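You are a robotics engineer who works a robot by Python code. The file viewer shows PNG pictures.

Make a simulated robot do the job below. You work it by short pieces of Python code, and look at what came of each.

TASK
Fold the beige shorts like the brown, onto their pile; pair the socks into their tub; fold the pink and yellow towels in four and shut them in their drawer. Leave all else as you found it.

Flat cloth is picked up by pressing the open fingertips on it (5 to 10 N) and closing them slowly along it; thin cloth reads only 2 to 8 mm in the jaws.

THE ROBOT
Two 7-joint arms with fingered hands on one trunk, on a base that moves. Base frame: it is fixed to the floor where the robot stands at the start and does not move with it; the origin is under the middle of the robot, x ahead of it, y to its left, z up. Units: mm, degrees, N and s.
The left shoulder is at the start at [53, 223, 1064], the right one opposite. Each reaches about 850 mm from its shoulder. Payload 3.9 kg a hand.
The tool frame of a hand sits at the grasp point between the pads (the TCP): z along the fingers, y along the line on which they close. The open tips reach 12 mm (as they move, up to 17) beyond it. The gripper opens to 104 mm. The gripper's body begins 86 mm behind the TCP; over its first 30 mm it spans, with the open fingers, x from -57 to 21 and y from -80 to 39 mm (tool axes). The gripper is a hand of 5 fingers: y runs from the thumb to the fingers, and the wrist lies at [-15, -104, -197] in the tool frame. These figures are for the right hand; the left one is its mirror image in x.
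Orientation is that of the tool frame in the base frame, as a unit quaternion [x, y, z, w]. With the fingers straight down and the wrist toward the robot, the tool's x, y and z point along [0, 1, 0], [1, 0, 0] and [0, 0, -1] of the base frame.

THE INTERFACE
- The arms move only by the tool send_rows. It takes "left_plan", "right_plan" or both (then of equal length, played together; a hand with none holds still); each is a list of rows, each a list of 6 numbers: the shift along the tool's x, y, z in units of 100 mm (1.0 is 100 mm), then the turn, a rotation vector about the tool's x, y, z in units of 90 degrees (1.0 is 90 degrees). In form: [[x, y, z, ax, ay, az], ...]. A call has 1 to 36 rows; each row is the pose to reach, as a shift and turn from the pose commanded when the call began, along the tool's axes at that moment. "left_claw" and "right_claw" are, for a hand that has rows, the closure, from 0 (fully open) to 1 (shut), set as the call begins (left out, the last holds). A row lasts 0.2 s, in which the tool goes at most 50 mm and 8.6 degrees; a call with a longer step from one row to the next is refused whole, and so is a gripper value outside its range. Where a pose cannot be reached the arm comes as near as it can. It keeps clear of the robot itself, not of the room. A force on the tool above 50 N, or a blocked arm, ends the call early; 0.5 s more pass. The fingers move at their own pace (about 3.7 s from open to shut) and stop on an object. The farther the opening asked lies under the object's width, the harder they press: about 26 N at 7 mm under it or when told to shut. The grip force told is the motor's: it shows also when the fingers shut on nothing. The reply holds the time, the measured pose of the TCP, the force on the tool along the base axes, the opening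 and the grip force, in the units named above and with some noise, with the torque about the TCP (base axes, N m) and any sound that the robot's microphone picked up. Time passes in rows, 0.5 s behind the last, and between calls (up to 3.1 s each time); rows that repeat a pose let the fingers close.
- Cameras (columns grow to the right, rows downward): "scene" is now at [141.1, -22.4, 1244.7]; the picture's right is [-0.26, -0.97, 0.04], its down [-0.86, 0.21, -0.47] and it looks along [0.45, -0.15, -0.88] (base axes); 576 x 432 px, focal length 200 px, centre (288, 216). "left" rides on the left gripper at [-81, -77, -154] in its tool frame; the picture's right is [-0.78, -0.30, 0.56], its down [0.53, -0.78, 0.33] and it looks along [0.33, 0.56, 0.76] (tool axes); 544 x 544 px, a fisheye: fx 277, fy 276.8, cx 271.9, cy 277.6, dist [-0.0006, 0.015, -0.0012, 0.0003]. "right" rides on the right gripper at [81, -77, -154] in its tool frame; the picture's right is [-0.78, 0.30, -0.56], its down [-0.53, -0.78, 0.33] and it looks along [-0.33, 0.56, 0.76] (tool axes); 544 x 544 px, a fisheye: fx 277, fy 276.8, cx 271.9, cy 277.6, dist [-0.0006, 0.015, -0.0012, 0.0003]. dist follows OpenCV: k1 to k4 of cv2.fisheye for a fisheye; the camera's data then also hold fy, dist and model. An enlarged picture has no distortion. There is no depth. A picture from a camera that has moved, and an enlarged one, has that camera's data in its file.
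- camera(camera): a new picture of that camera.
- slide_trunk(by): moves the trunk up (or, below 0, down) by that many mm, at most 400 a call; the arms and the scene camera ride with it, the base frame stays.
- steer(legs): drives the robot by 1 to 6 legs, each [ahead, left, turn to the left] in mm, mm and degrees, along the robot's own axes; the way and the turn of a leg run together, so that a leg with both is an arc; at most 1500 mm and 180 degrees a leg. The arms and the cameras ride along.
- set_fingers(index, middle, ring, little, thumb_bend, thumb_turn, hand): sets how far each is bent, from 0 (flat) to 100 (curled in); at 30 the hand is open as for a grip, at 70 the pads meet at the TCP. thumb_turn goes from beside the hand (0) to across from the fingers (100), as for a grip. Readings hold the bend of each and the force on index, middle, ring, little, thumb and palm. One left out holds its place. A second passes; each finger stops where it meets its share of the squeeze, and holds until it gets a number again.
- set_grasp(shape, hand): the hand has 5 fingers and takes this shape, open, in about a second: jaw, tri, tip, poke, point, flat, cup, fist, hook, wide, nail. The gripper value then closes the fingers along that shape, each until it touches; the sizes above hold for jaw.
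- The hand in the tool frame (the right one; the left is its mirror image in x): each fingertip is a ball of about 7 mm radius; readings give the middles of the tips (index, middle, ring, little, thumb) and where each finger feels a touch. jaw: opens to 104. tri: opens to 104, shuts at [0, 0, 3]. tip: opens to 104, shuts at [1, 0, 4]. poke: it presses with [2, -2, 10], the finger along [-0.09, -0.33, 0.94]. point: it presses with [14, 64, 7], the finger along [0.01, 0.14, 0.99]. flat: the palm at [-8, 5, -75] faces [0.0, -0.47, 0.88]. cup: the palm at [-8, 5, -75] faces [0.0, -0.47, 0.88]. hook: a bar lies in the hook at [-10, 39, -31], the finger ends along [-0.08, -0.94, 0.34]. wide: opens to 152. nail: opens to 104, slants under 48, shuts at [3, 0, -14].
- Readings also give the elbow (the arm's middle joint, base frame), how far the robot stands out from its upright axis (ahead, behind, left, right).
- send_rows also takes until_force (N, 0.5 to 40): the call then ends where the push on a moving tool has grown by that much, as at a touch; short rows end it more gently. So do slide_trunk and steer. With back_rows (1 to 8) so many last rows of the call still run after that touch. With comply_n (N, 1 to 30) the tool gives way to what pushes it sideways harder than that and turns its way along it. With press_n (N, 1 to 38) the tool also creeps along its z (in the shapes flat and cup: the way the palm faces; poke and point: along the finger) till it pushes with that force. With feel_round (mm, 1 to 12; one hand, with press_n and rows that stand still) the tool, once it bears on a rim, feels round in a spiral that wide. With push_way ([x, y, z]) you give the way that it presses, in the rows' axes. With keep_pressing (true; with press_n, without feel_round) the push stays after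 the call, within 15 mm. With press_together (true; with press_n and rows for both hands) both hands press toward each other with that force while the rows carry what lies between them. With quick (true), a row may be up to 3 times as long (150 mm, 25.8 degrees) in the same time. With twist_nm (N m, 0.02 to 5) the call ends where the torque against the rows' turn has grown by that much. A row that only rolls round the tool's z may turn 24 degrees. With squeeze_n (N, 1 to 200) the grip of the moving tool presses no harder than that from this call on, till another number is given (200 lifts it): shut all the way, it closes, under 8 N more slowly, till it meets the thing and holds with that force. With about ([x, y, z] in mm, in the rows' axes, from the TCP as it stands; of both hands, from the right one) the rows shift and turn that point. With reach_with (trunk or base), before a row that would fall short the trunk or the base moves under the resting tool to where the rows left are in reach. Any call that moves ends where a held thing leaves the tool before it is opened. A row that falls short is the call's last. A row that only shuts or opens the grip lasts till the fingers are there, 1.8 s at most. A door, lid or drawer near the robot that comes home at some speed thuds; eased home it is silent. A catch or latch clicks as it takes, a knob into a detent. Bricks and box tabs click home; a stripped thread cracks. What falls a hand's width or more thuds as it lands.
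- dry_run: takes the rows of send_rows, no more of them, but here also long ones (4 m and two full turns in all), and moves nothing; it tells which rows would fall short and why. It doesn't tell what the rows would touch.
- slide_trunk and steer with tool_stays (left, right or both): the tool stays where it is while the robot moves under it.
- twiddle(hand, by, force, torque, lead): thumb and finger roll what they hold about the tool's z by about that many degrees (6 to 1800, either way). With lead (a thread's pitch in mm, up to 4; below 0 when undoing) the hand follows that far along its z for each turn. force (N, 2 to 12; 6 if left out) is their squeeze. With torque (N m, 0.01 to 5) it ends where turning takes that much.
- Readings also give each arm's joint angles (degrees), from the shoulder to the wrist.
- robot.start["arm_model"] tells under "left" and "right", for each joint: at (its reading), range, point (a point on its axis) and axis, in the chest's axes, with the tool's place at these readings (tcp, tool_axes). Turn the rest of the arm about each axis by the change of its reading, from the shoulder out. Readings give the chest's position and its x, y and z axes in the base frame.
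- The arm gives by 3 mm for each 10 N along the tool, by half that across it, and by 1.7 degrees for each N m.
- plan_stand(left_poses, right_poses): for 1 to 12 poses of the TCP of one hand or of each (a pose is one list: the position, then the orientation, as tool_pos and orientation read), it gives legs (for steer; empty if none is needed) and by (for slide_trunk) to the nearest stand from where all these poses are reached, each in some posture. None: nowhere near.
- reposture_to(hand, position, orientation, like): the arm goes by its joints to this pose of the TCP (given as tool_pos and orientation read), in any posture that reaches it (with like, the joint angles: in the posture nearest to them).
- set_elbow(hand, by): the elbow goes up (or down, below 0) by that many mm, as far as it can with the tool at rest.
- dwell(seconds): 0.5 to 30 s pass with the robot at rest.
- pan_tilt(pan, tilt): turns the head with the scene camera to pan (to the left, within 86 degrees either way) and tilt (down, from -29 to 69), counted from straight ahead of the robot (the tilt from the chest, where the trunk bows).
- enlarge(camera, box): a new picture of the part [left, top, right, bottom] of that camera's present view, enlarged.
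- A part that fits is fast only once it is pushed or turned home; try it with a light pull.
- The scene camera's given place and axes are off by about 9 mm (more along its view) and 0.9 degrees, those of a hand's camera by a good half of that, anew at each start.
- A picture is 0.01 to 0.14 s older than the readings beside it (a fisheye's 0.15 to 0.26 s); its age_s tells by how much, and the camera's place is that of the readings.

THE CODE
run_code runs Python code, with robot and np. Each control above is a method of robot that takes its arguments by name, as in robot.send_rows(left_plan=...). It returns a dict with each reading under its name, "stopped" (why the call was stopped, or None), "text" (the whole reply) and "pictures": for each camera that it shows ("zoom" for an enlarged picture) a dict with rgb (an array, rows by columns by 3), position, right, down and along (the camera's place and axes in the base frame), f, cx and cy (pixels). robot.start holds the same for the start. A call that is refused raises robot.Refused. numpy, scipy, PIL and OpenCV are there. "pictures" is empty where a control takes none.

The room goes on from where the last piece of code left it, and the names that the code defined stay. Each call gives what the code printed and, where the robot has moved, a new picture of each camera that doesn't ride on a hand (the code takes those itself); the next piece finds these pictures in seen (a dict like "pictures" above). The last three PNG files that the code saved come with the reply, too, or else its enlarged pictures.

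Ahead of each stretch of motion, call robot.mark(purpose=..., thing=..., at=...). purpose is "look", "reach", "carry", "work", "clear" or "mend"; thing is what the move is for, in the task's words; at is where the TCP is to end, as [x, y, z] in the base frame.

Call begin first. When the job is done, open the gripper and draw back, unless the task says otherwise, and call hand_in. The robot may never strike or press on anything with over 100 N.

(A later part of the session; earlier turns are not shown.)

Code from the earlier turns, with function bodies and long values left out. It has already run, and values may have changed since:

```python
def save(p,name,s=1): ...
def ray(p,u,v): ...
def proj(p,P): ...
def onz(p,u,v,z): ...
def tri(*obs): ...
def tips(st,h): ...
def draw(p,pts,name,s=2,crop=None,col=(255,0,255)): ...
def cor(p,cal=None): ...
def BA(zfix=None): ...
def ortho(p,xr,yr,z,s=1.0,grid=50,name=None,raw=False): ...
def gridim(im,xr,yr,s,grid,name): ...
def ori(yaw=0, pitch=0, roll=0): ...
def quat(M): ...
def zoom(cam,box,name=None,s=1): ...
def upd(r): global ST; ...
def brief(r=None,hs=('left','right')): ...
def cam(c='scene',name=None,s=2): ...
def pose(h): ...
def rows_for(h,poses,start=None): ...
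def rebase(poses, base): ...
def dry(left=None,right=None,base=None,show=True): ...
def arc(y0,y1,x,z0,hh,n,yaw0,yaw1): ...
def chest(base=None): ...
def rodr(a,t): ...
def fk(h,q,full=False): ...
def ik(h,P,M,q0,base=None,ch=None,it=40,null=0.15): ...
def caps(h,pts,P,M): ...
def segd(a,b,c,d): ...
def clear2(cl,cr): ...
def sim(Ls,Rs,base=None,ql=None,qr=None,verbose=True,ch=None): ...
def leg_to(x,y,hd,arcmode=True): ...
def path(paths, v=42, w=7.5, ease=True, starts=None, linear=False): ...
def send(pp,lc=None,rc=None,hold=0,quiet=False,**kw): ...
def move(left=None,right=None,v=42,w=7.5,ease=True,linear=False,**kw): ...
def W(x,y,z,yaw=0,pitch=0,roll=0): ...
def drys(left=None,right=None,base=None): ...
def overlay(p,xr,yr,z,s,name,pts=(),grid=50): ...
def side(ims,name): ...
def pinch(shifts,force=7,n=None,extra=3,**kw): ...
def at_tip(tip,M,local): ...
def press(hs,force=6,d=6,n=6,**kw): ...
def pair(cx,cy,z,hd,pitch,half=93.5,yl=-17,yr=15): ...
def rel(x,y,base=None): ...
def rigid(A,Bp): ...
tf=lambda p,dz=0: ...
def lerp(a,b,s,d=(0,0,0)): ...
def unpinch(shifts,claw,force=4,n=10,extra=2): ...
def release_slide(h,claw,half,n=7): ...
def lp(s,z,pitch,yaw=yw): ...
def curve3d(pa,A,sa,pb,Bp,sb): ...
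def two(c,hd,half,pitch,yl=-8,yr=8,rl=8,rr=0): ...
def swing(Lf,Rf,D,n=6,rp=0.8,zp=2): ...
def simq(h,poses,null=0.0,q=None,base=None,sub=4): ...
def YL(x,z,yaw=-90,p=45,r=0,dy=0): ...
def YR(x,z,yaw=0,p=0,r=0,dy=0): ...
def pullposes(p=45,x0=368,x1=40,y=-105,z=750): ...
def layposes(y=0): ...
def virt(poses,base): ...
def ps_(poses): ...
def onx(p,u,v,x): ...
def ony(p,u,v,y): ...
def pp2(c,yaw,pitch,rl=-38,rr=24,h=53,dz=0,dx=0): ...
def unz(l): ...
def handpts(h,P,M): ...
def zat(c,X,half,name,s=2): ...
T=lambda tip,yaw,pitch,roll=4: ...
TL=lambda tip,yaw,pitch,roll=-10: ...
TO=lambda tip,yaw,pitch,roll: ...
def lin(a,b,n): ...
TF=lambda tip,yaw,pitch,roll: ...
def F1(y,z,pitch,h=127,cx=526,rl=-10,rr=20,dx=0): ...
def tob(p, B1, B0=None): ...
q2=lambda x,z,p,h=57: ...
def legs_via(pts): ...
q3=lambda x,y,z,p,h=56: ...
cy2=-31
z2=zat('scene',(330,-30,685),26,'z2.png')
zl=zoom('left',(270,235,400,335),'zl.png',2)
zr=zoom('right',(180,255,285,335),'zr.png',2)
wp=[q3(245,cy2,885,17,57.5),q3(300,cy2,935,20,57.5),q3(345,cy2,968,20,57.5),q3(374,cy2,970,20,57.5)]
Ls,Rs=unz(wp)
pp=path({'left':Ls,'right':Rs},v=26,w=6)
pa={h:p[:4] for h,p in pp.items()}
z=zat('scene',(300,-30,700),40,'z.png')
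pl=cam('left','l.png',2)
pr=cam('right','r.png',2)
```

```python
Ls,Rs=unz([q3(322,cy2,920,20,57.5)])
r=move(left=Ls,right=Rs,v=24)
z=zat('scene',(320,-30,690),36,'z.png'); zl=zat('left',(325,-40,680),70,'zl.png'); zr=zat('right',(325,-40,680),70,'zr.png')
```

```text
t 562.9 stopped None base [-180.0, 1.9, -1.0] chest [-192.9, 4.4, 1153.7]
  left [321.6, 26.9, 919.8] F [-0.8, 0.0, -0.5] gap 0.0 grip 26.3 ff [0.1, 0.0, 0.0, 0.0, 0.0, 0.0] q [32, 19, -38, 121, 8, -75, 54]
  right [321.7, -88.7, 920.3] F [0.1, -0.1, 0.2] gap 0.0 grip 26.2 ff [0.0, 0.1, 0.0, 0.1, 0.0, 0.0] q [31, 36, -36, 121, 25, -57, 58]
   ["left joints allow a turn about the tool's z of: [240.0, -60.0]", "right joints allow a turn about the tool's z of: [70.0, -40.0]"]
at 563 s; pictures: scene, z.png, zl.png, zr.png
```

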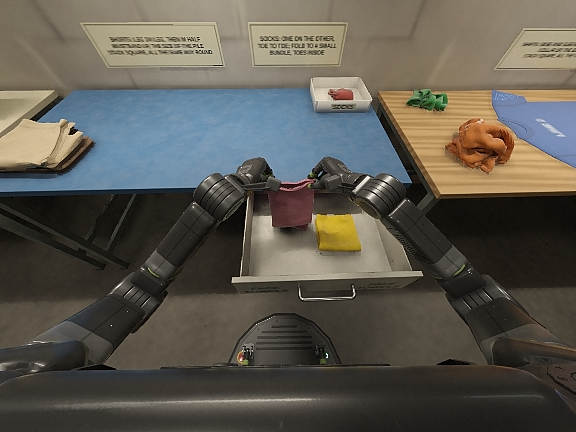

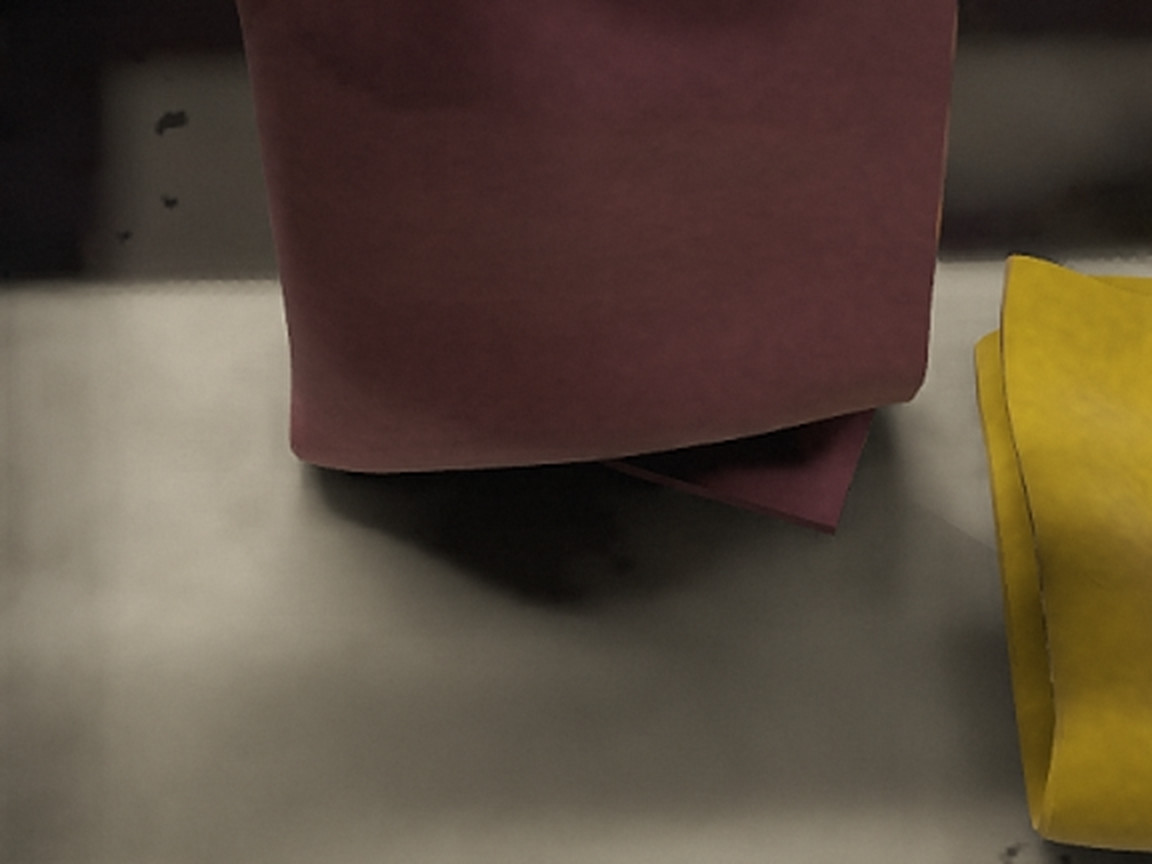

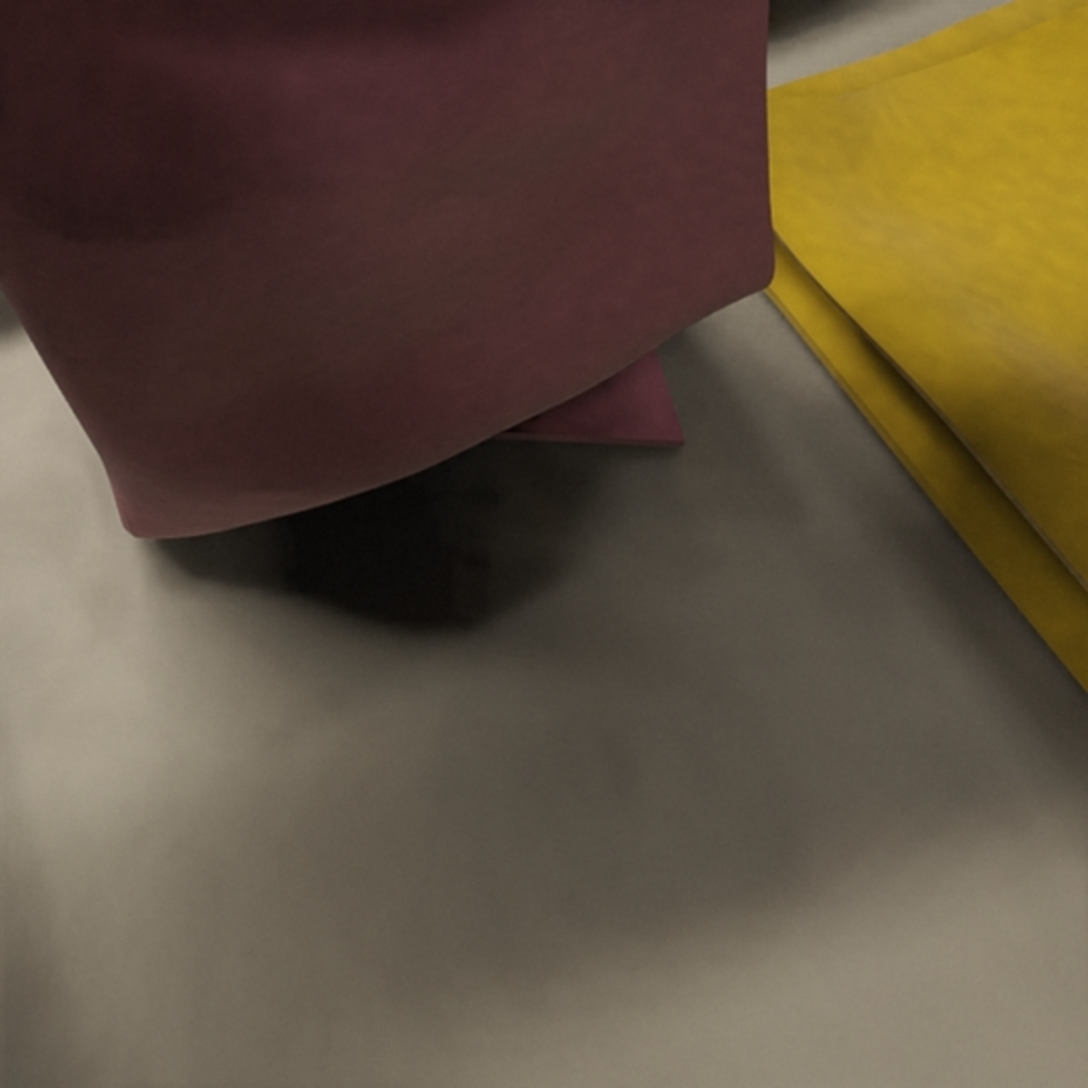

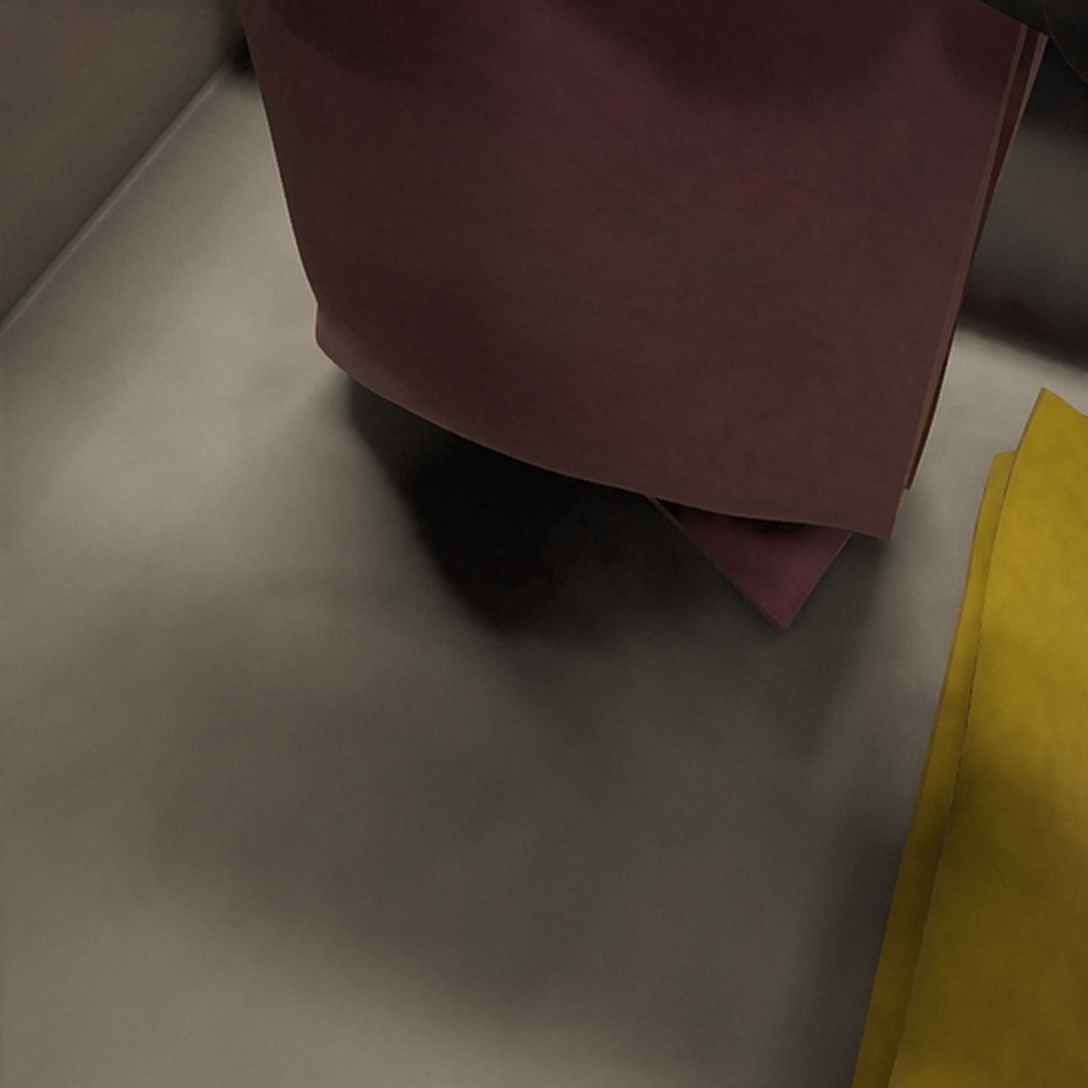

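```python
Ls,Rs=unz([q3(345,cy2,955,20,57.5),q3(376,cy2,968,20,57.5)])
r=move(left=Ls,right=Rs,v=20)
upd(robot.dwell(seconds=0.8))
z=zat('scene',(360,-30,700),36,'z.png'); zl=zat('left',(365,-40,695),70,'zl.png'); zr=zat('right',(365,-40,695),70,'zr.png')
```

```text
t 565.1 stopped None base [-180.0, 1.9, -1.0] chest [-192.2, 4.3, 1153.7]
  left [376.0, 26.2, 967.7] F [-0.8, 0.3, -0.2] gap 0.0 grip 25.7 ff [0.0, 0.1, 0.1, 0.0, 0.0, 0.0] q [43, 17, -36, 112, 14, -76, 51]
  right [376.3, -88.8, 968.0] F [0.3, 0.0, -0.3] gap 0.0 grip 26.1 ff [0.0, 0.0, 0.0, 0.0, 0.0, 0.0] q [43, 33, -36, 112, 32, -60, 54]
   ["left joints allow a turn about the tool's z of: [220.0, -60.0]", "right joints allow a turn about the tool's z of: [70.0, -200.0]"]
at 567 s; pictures: scene, z.png, zl.png, zr.png
```

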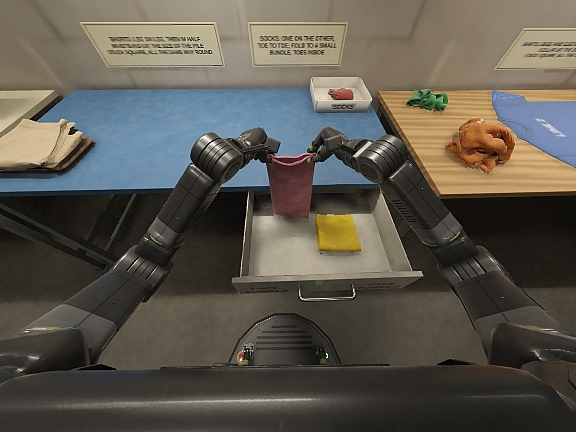

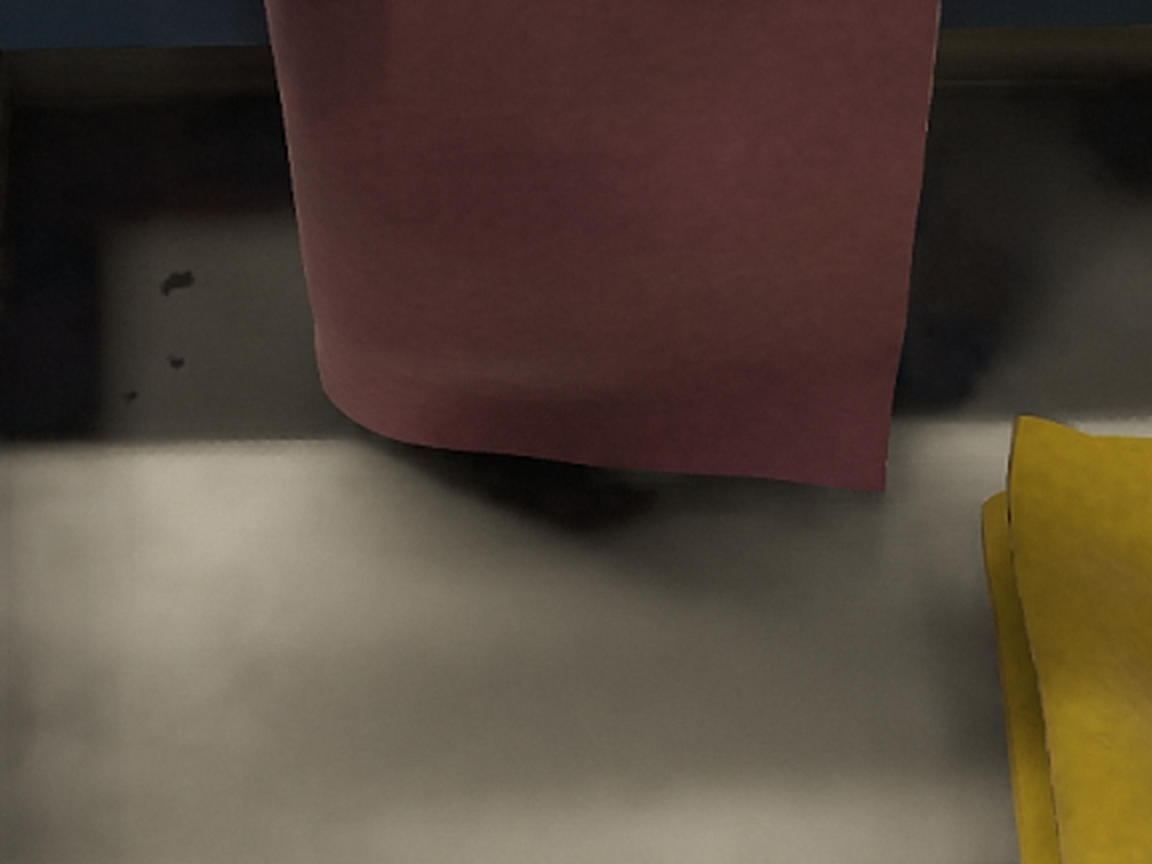

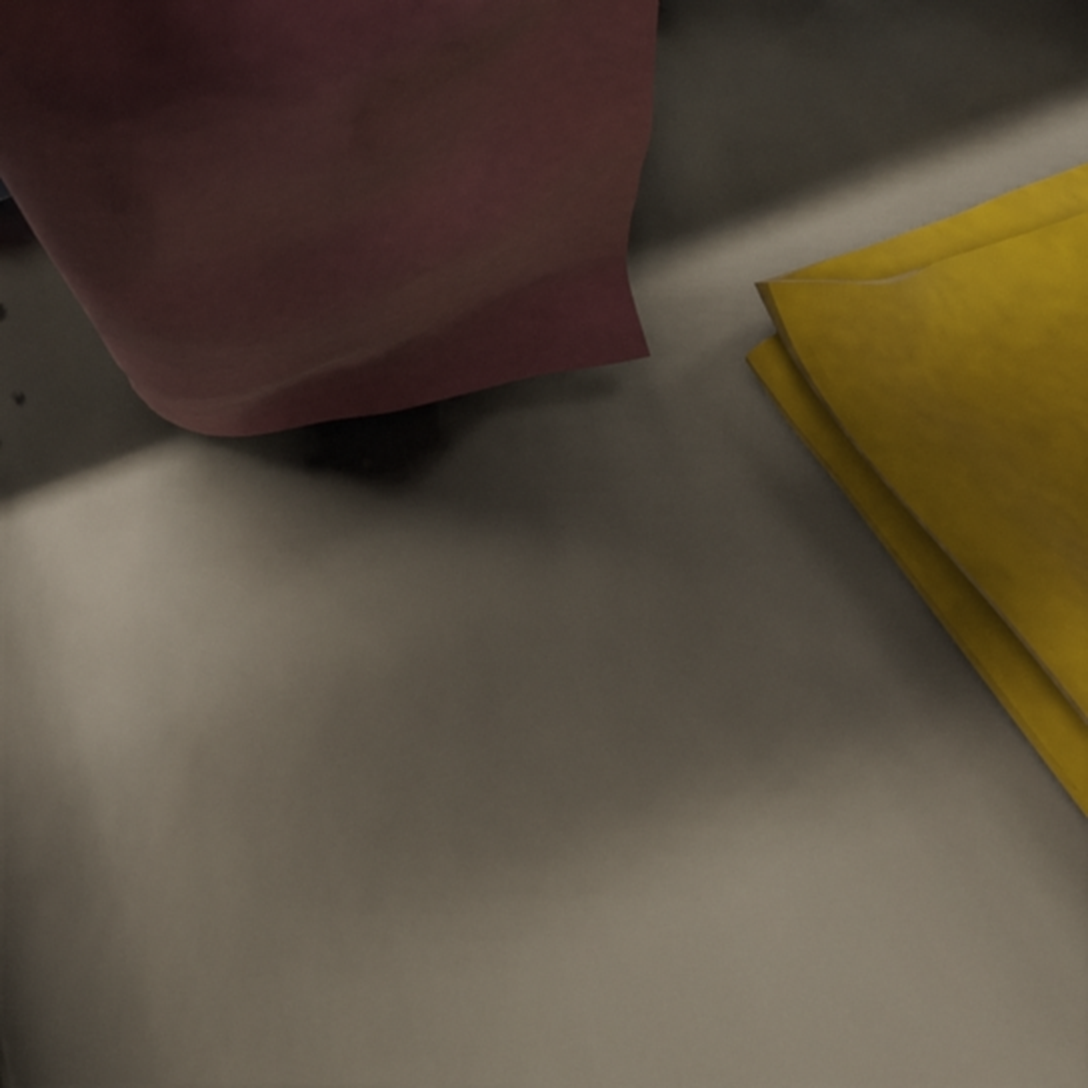

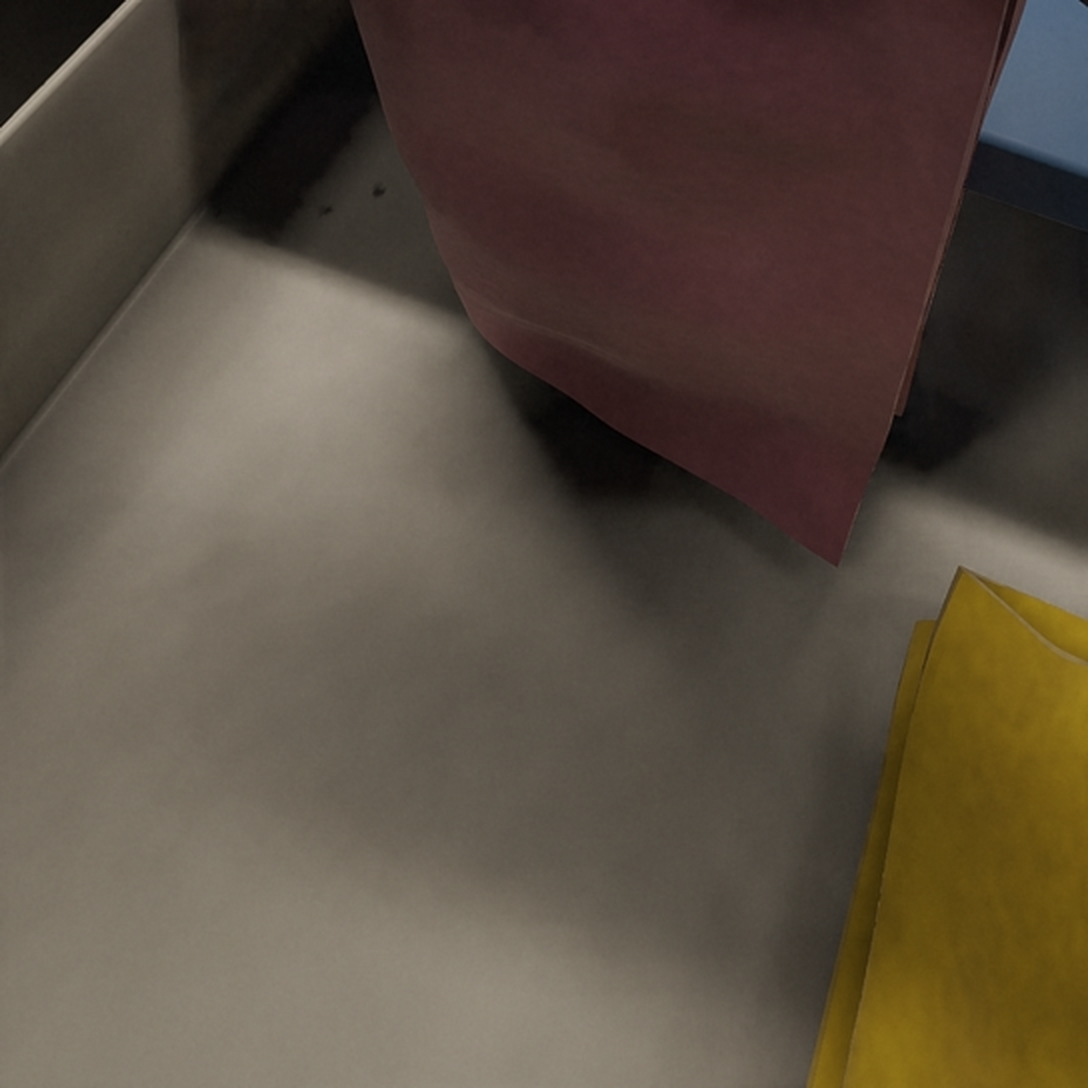

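```python
print(tri((cor(z),884/2,492/2),(cor(zl),650/2,356/2),(cor(zr),837/2,567/2)))
E=curve3d(z,[(400,441),(500,456),(600,467),(700,474),(800,483)],2,zl,[(160,415),(220,436),(300,428),(400,410),(500,385),(580,367),(650,356)],2)
E=curve3d(z,[(886,440),(893,390),(903,340),(910,270)],2,zl,[(650,356),(636,315),(627,275),(630,230),(643,170),(653,120),(657,0)],2)
```

```text
(array([ 353. , -107.1,  680.5]), [0.2, 4.0, 4.0])
(400, 441) (array([375.2,  14.1, 675.6]), [0.1, 0.1])
(500, 456) (array([370.1, -11.4, 675.3]), [0.1, 0.1])
(600, 467) (array([367. , -36.5, 673.7]), [0.0, 0.0])
(700, 474) (array([365.3, -61.9, 672. ]), [0.0, 0.0])
(800, 483) (array([363.4, -87.5, 669.7]), [0.0, 0.0])
(886, 440) (array([ 362.3, -107.3,  689.9]), [0.0, 0.0])
(893, 390) (array([ 369.5, -108.7,  701.2]), [0.0, 0.0])
(903, 340) (array([ 372.6, -109.8,  718. ]), [0.0, 0.0])
(910, 270) (array([ 371.5, -108.4,  747.5]), [0.1, 0.1])
at 567 s; pictures: none, as the robot has not moved
```

```python
robot.mark(purpose='work',thing='pink towel',at=[305,cy2,953])
Ls,Rs=unz([q3(345,cy2,962,20,57.5),q3(305,cy2,953,20,57.5)])
r=move(left=Ls,right=Rs,v=30)
z=zat('scene',(320,-30,700),36,'z.png'); zl=zat('left',(325,-40,690),70,'zl.png'); zr=zat('right',(325,-40,690),70,'zr.png')
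```

```text
t 568.1 stopped None base [-180.0, 1.9, -1.0] chest [-192.9, 4.4, 1154.0]
  left [304.2, 26.3, 953.4] F [-0.5, 0.2, -0.3] gap 0.0 grip 26.2 ff [0.0, 0.1, 0.0, 0.0, 0.0, 0.1] q [35, 19, -38, 126, 9, -82, 55]
  right [304.5, -88.7, 953.1] F [0.3, 0.0, 0.2] gap 0.0 grip 25.8 ff [0.0, 0.0, 0.1, 0.0, 0.0, 0.0] q [33, 37, -34, 127, 26, -63, 60]
   ["left joints allow a turn about the tool's z of: [250.0, -50.0]", "right joints allow a turn about the tool's z of: [60.0, -40.0]"]
at 569 s; pictures: scene, z.png, zl.png, zr.png
```

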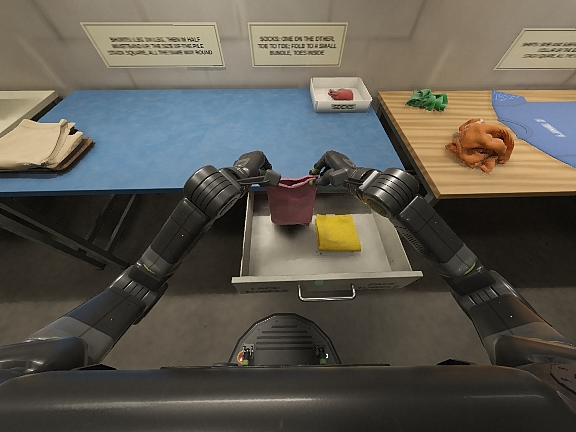

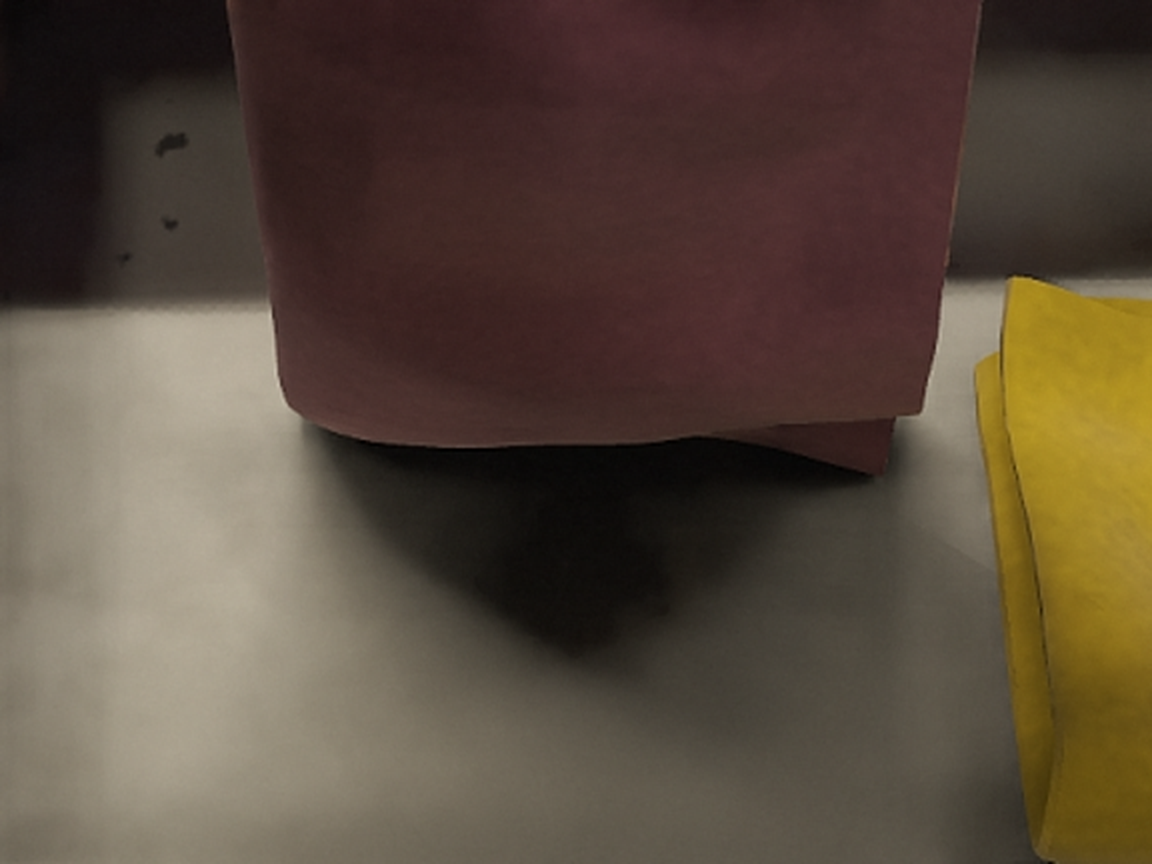

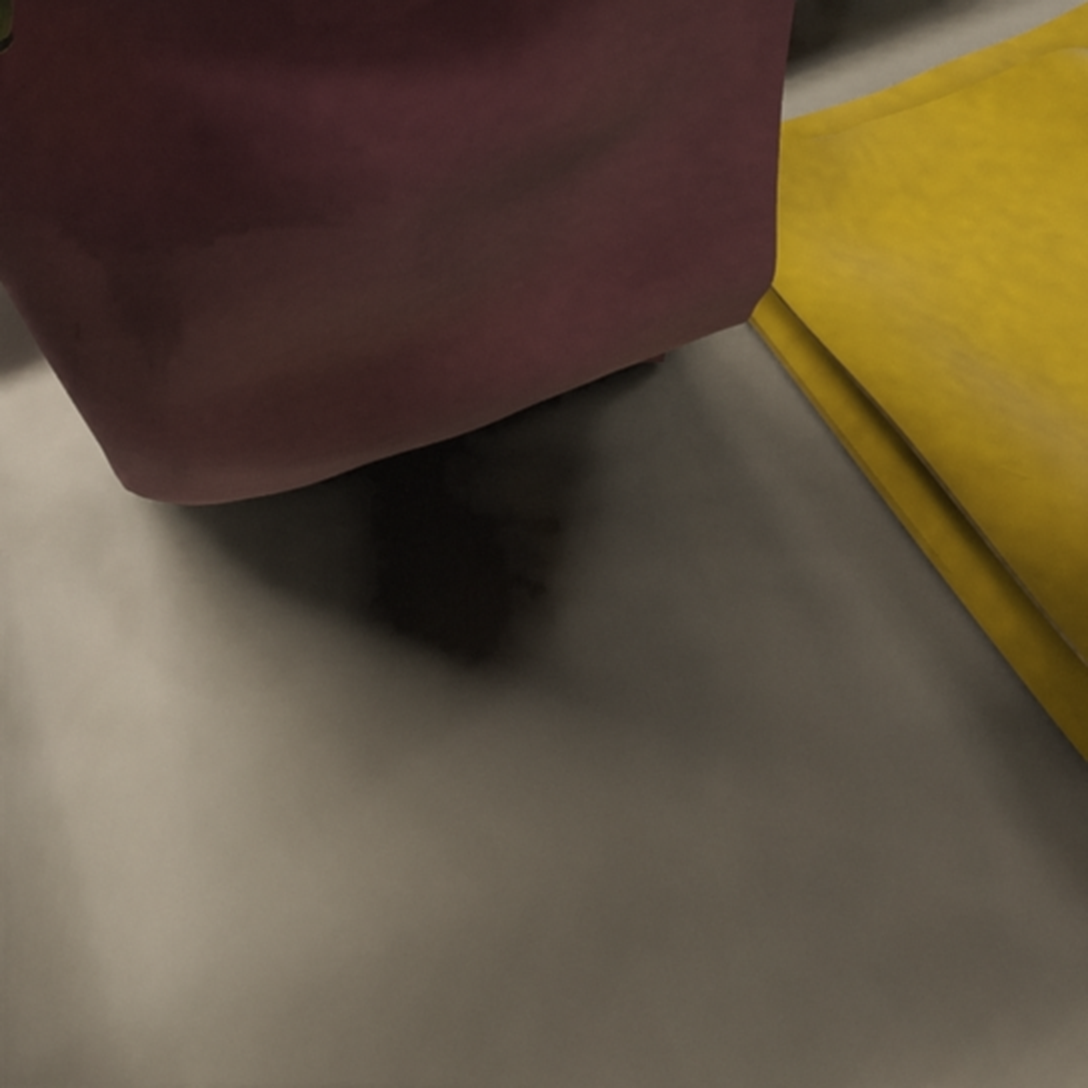

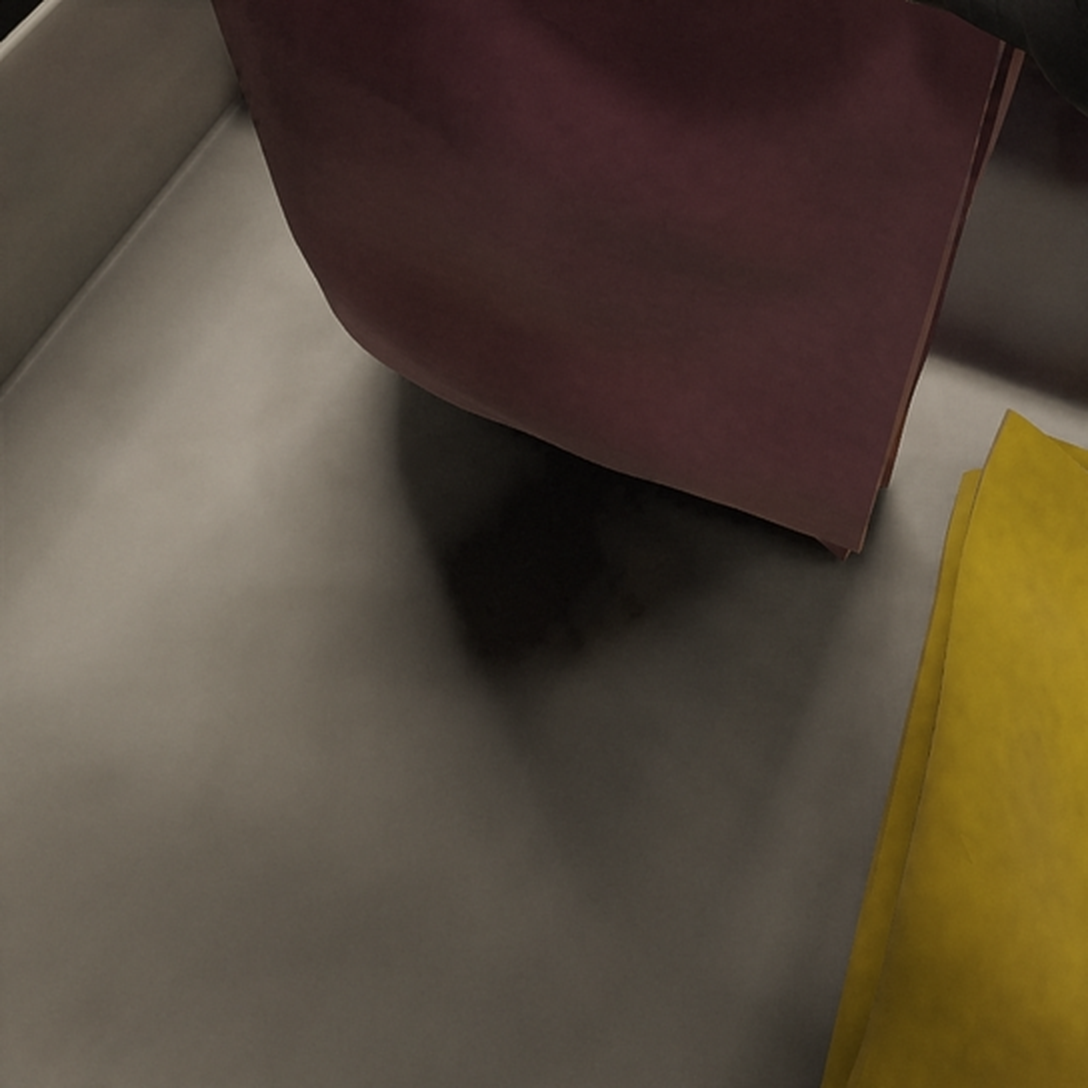

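```python
robot.mark(purpose='mend',thing='pink towel',at=[280,-88,968])
L1,R1=pp2((280,cy2,955),0,20,-22,30,56,dz=-26)
print(L1[0],R1[0])
r=move(left=[L1],right=[R1],v=16)
z=zat('scene',(300,-30,700),36,'z.png'); zl=zat('left',(305,-40,690),70,'zl.png'); zr=zat('right',(305,-40,690),70,'zr.png')
```

```text
[280.  25. 942.] [280. -87. 968.]
t 570.0 stopped None base [-180.0, 1.9, -1.0] chest [-193.2, 4.3, 1154.0]
  left [280.2, 24.8, 941.8] F [-0.7, -0.3, 0.3] gap 0.0 grip 26.5 ff [0.0, 0.0, 0.0, 0.1, 0.0, 0.1] q [31, 19, -39, 130, 5, -83, 57]
  right [280.4, -86.5, 967.8] F [0.3, 0.3, -0.2] gap 0.0 grip 26.3 ff [0.1, 0.1, 0.1, 0.0, 0.1, 0.0] q [33, 38, -34, 132, 26, -68, 62]
   ["left joints allow a turn about the tool's z of: [260.0, -50.0]", "right joints allow a turn about the tool's z of: [50.0, -50.0]"]
at 571 s; pictures: scene, z.png, zl.png, zr.png
```

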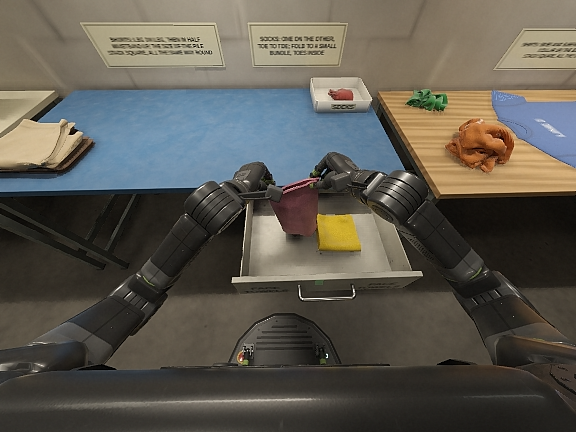

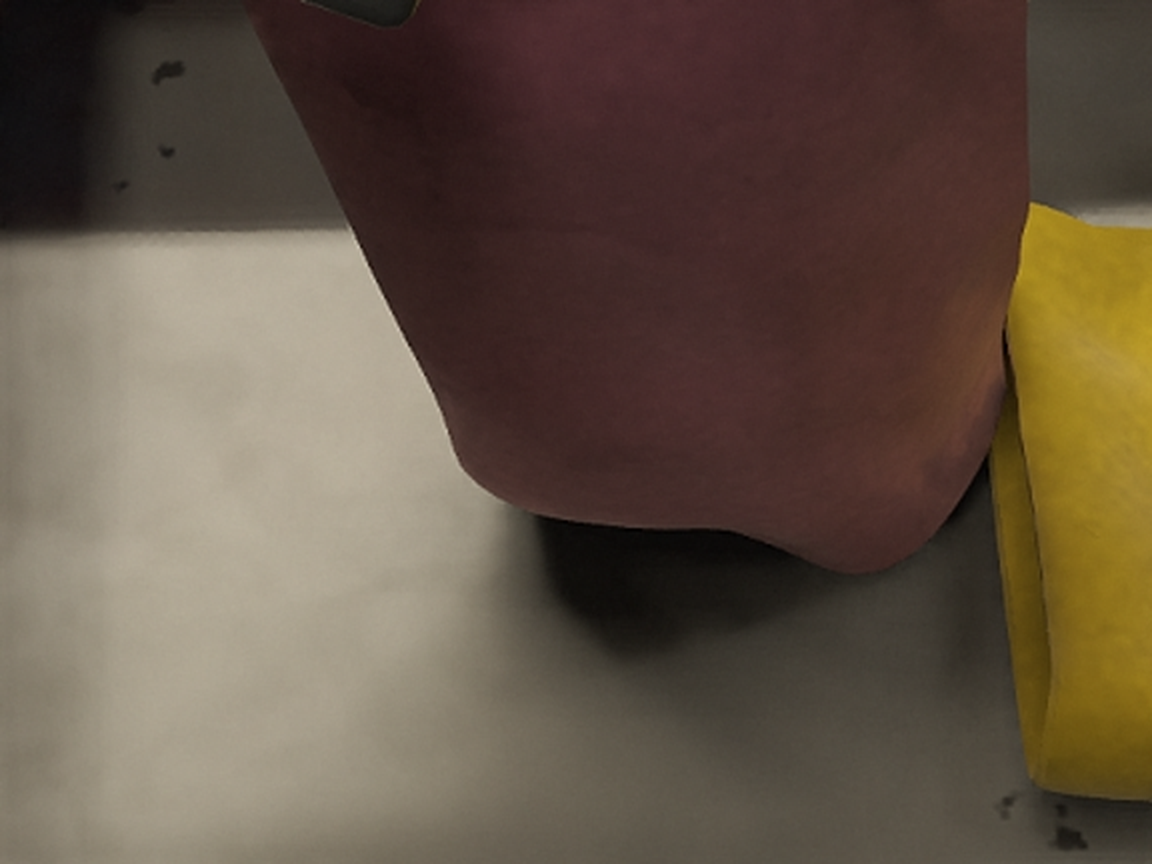

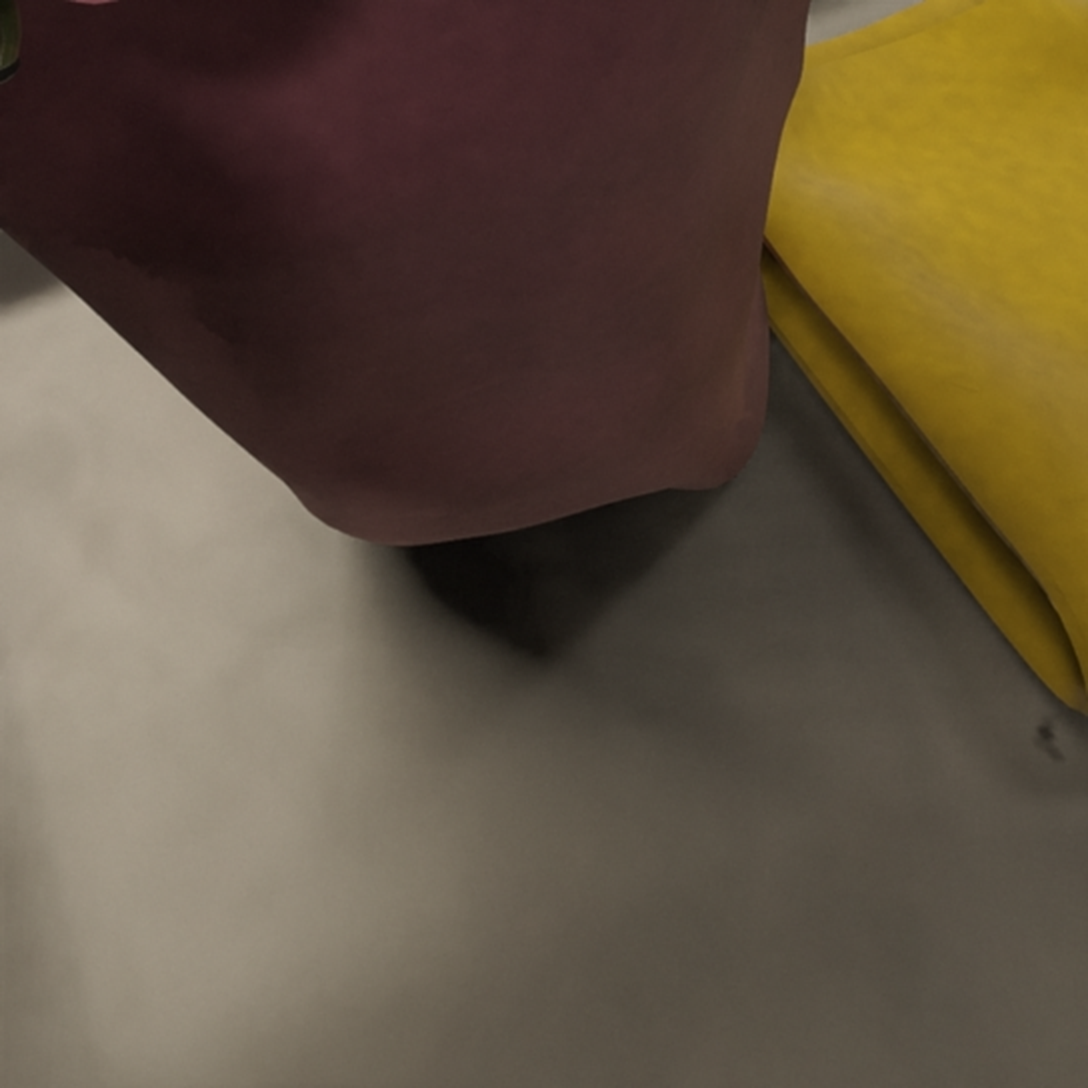

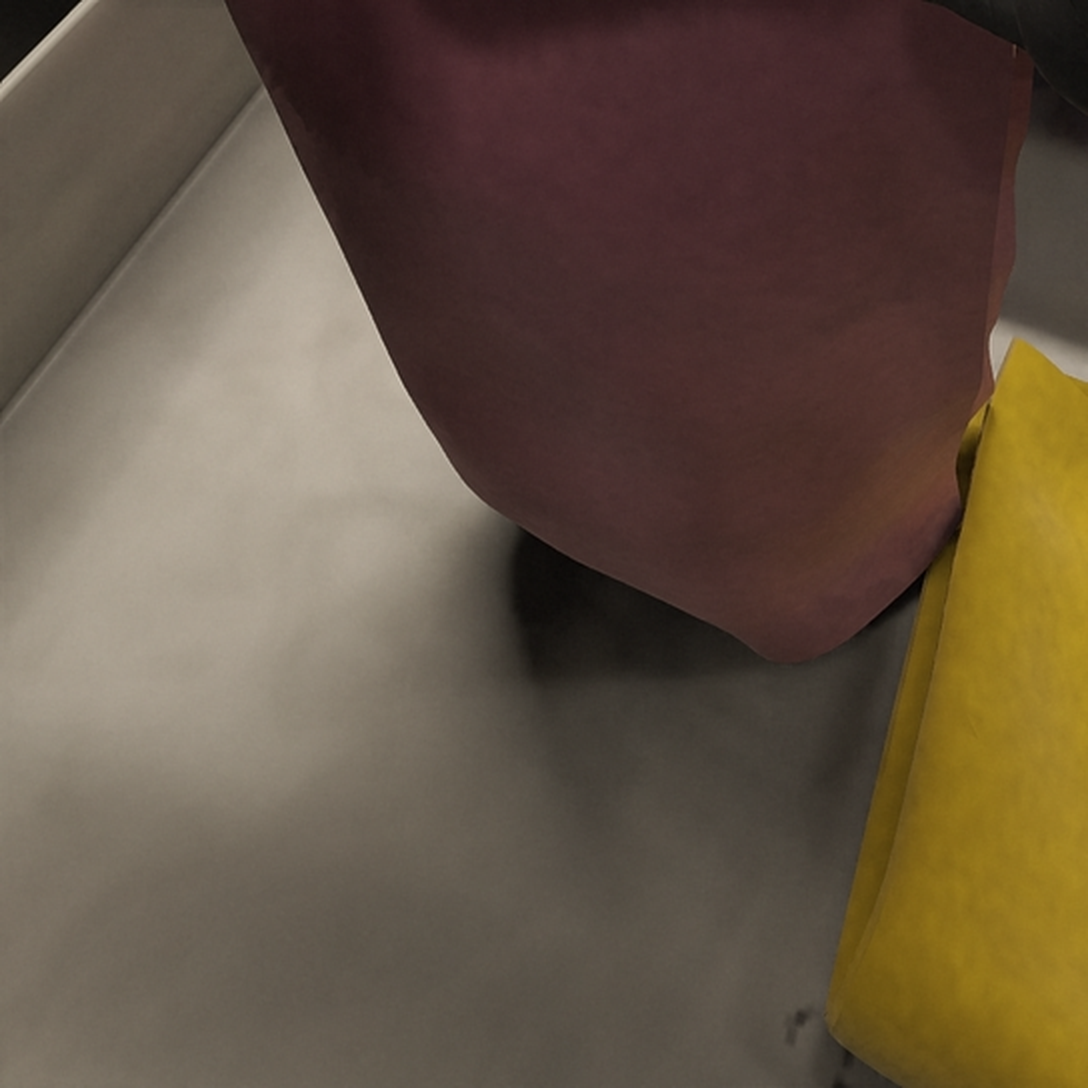

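```python
cy2=-26
Ls,Rs=unz([q3(262,cy2,953,20,57.5)])
r=move(left=Ls,right=Rs,v=10)
z=zat('scene',(280,-30,700),36,'z.png'); zl=zat('left',(285,-40,690),70,'zl.png'); zr=zat('right',(285,-40,690),70,'zr.png')
```

```text
t 571.7 stopped None base [-180.0, 1.9, -1.0] chest [-193.3, 4.4, 1154.0]
  left [262.2, 31.5, 952.8] F [-0.5, 0.1, -0.8] gap 0.0 grip 26.1 ff [0.0, 0.0, 0.1, 0.1, 0.0, 0.0] q [30, 20, -39, 134, 6, -86, 56]
  right [261.9, -84.1, 953.5] F [0.3, 0.3, 0.3] gap 0.0 grip 26.5 ff [0.0, 0.0, 0.0, 0.0, 0.1, 0.0] q [29, 38, -34, 135, 23, -68, 63]
   ["left joints allow a turn about the tool's z of: [260.0, -40.0]", "right joints allow a turn about the tool's z of: [50.0, -50.0]"]
at 573 s; pictures: scene, z.png, zl.png, zr.png
```

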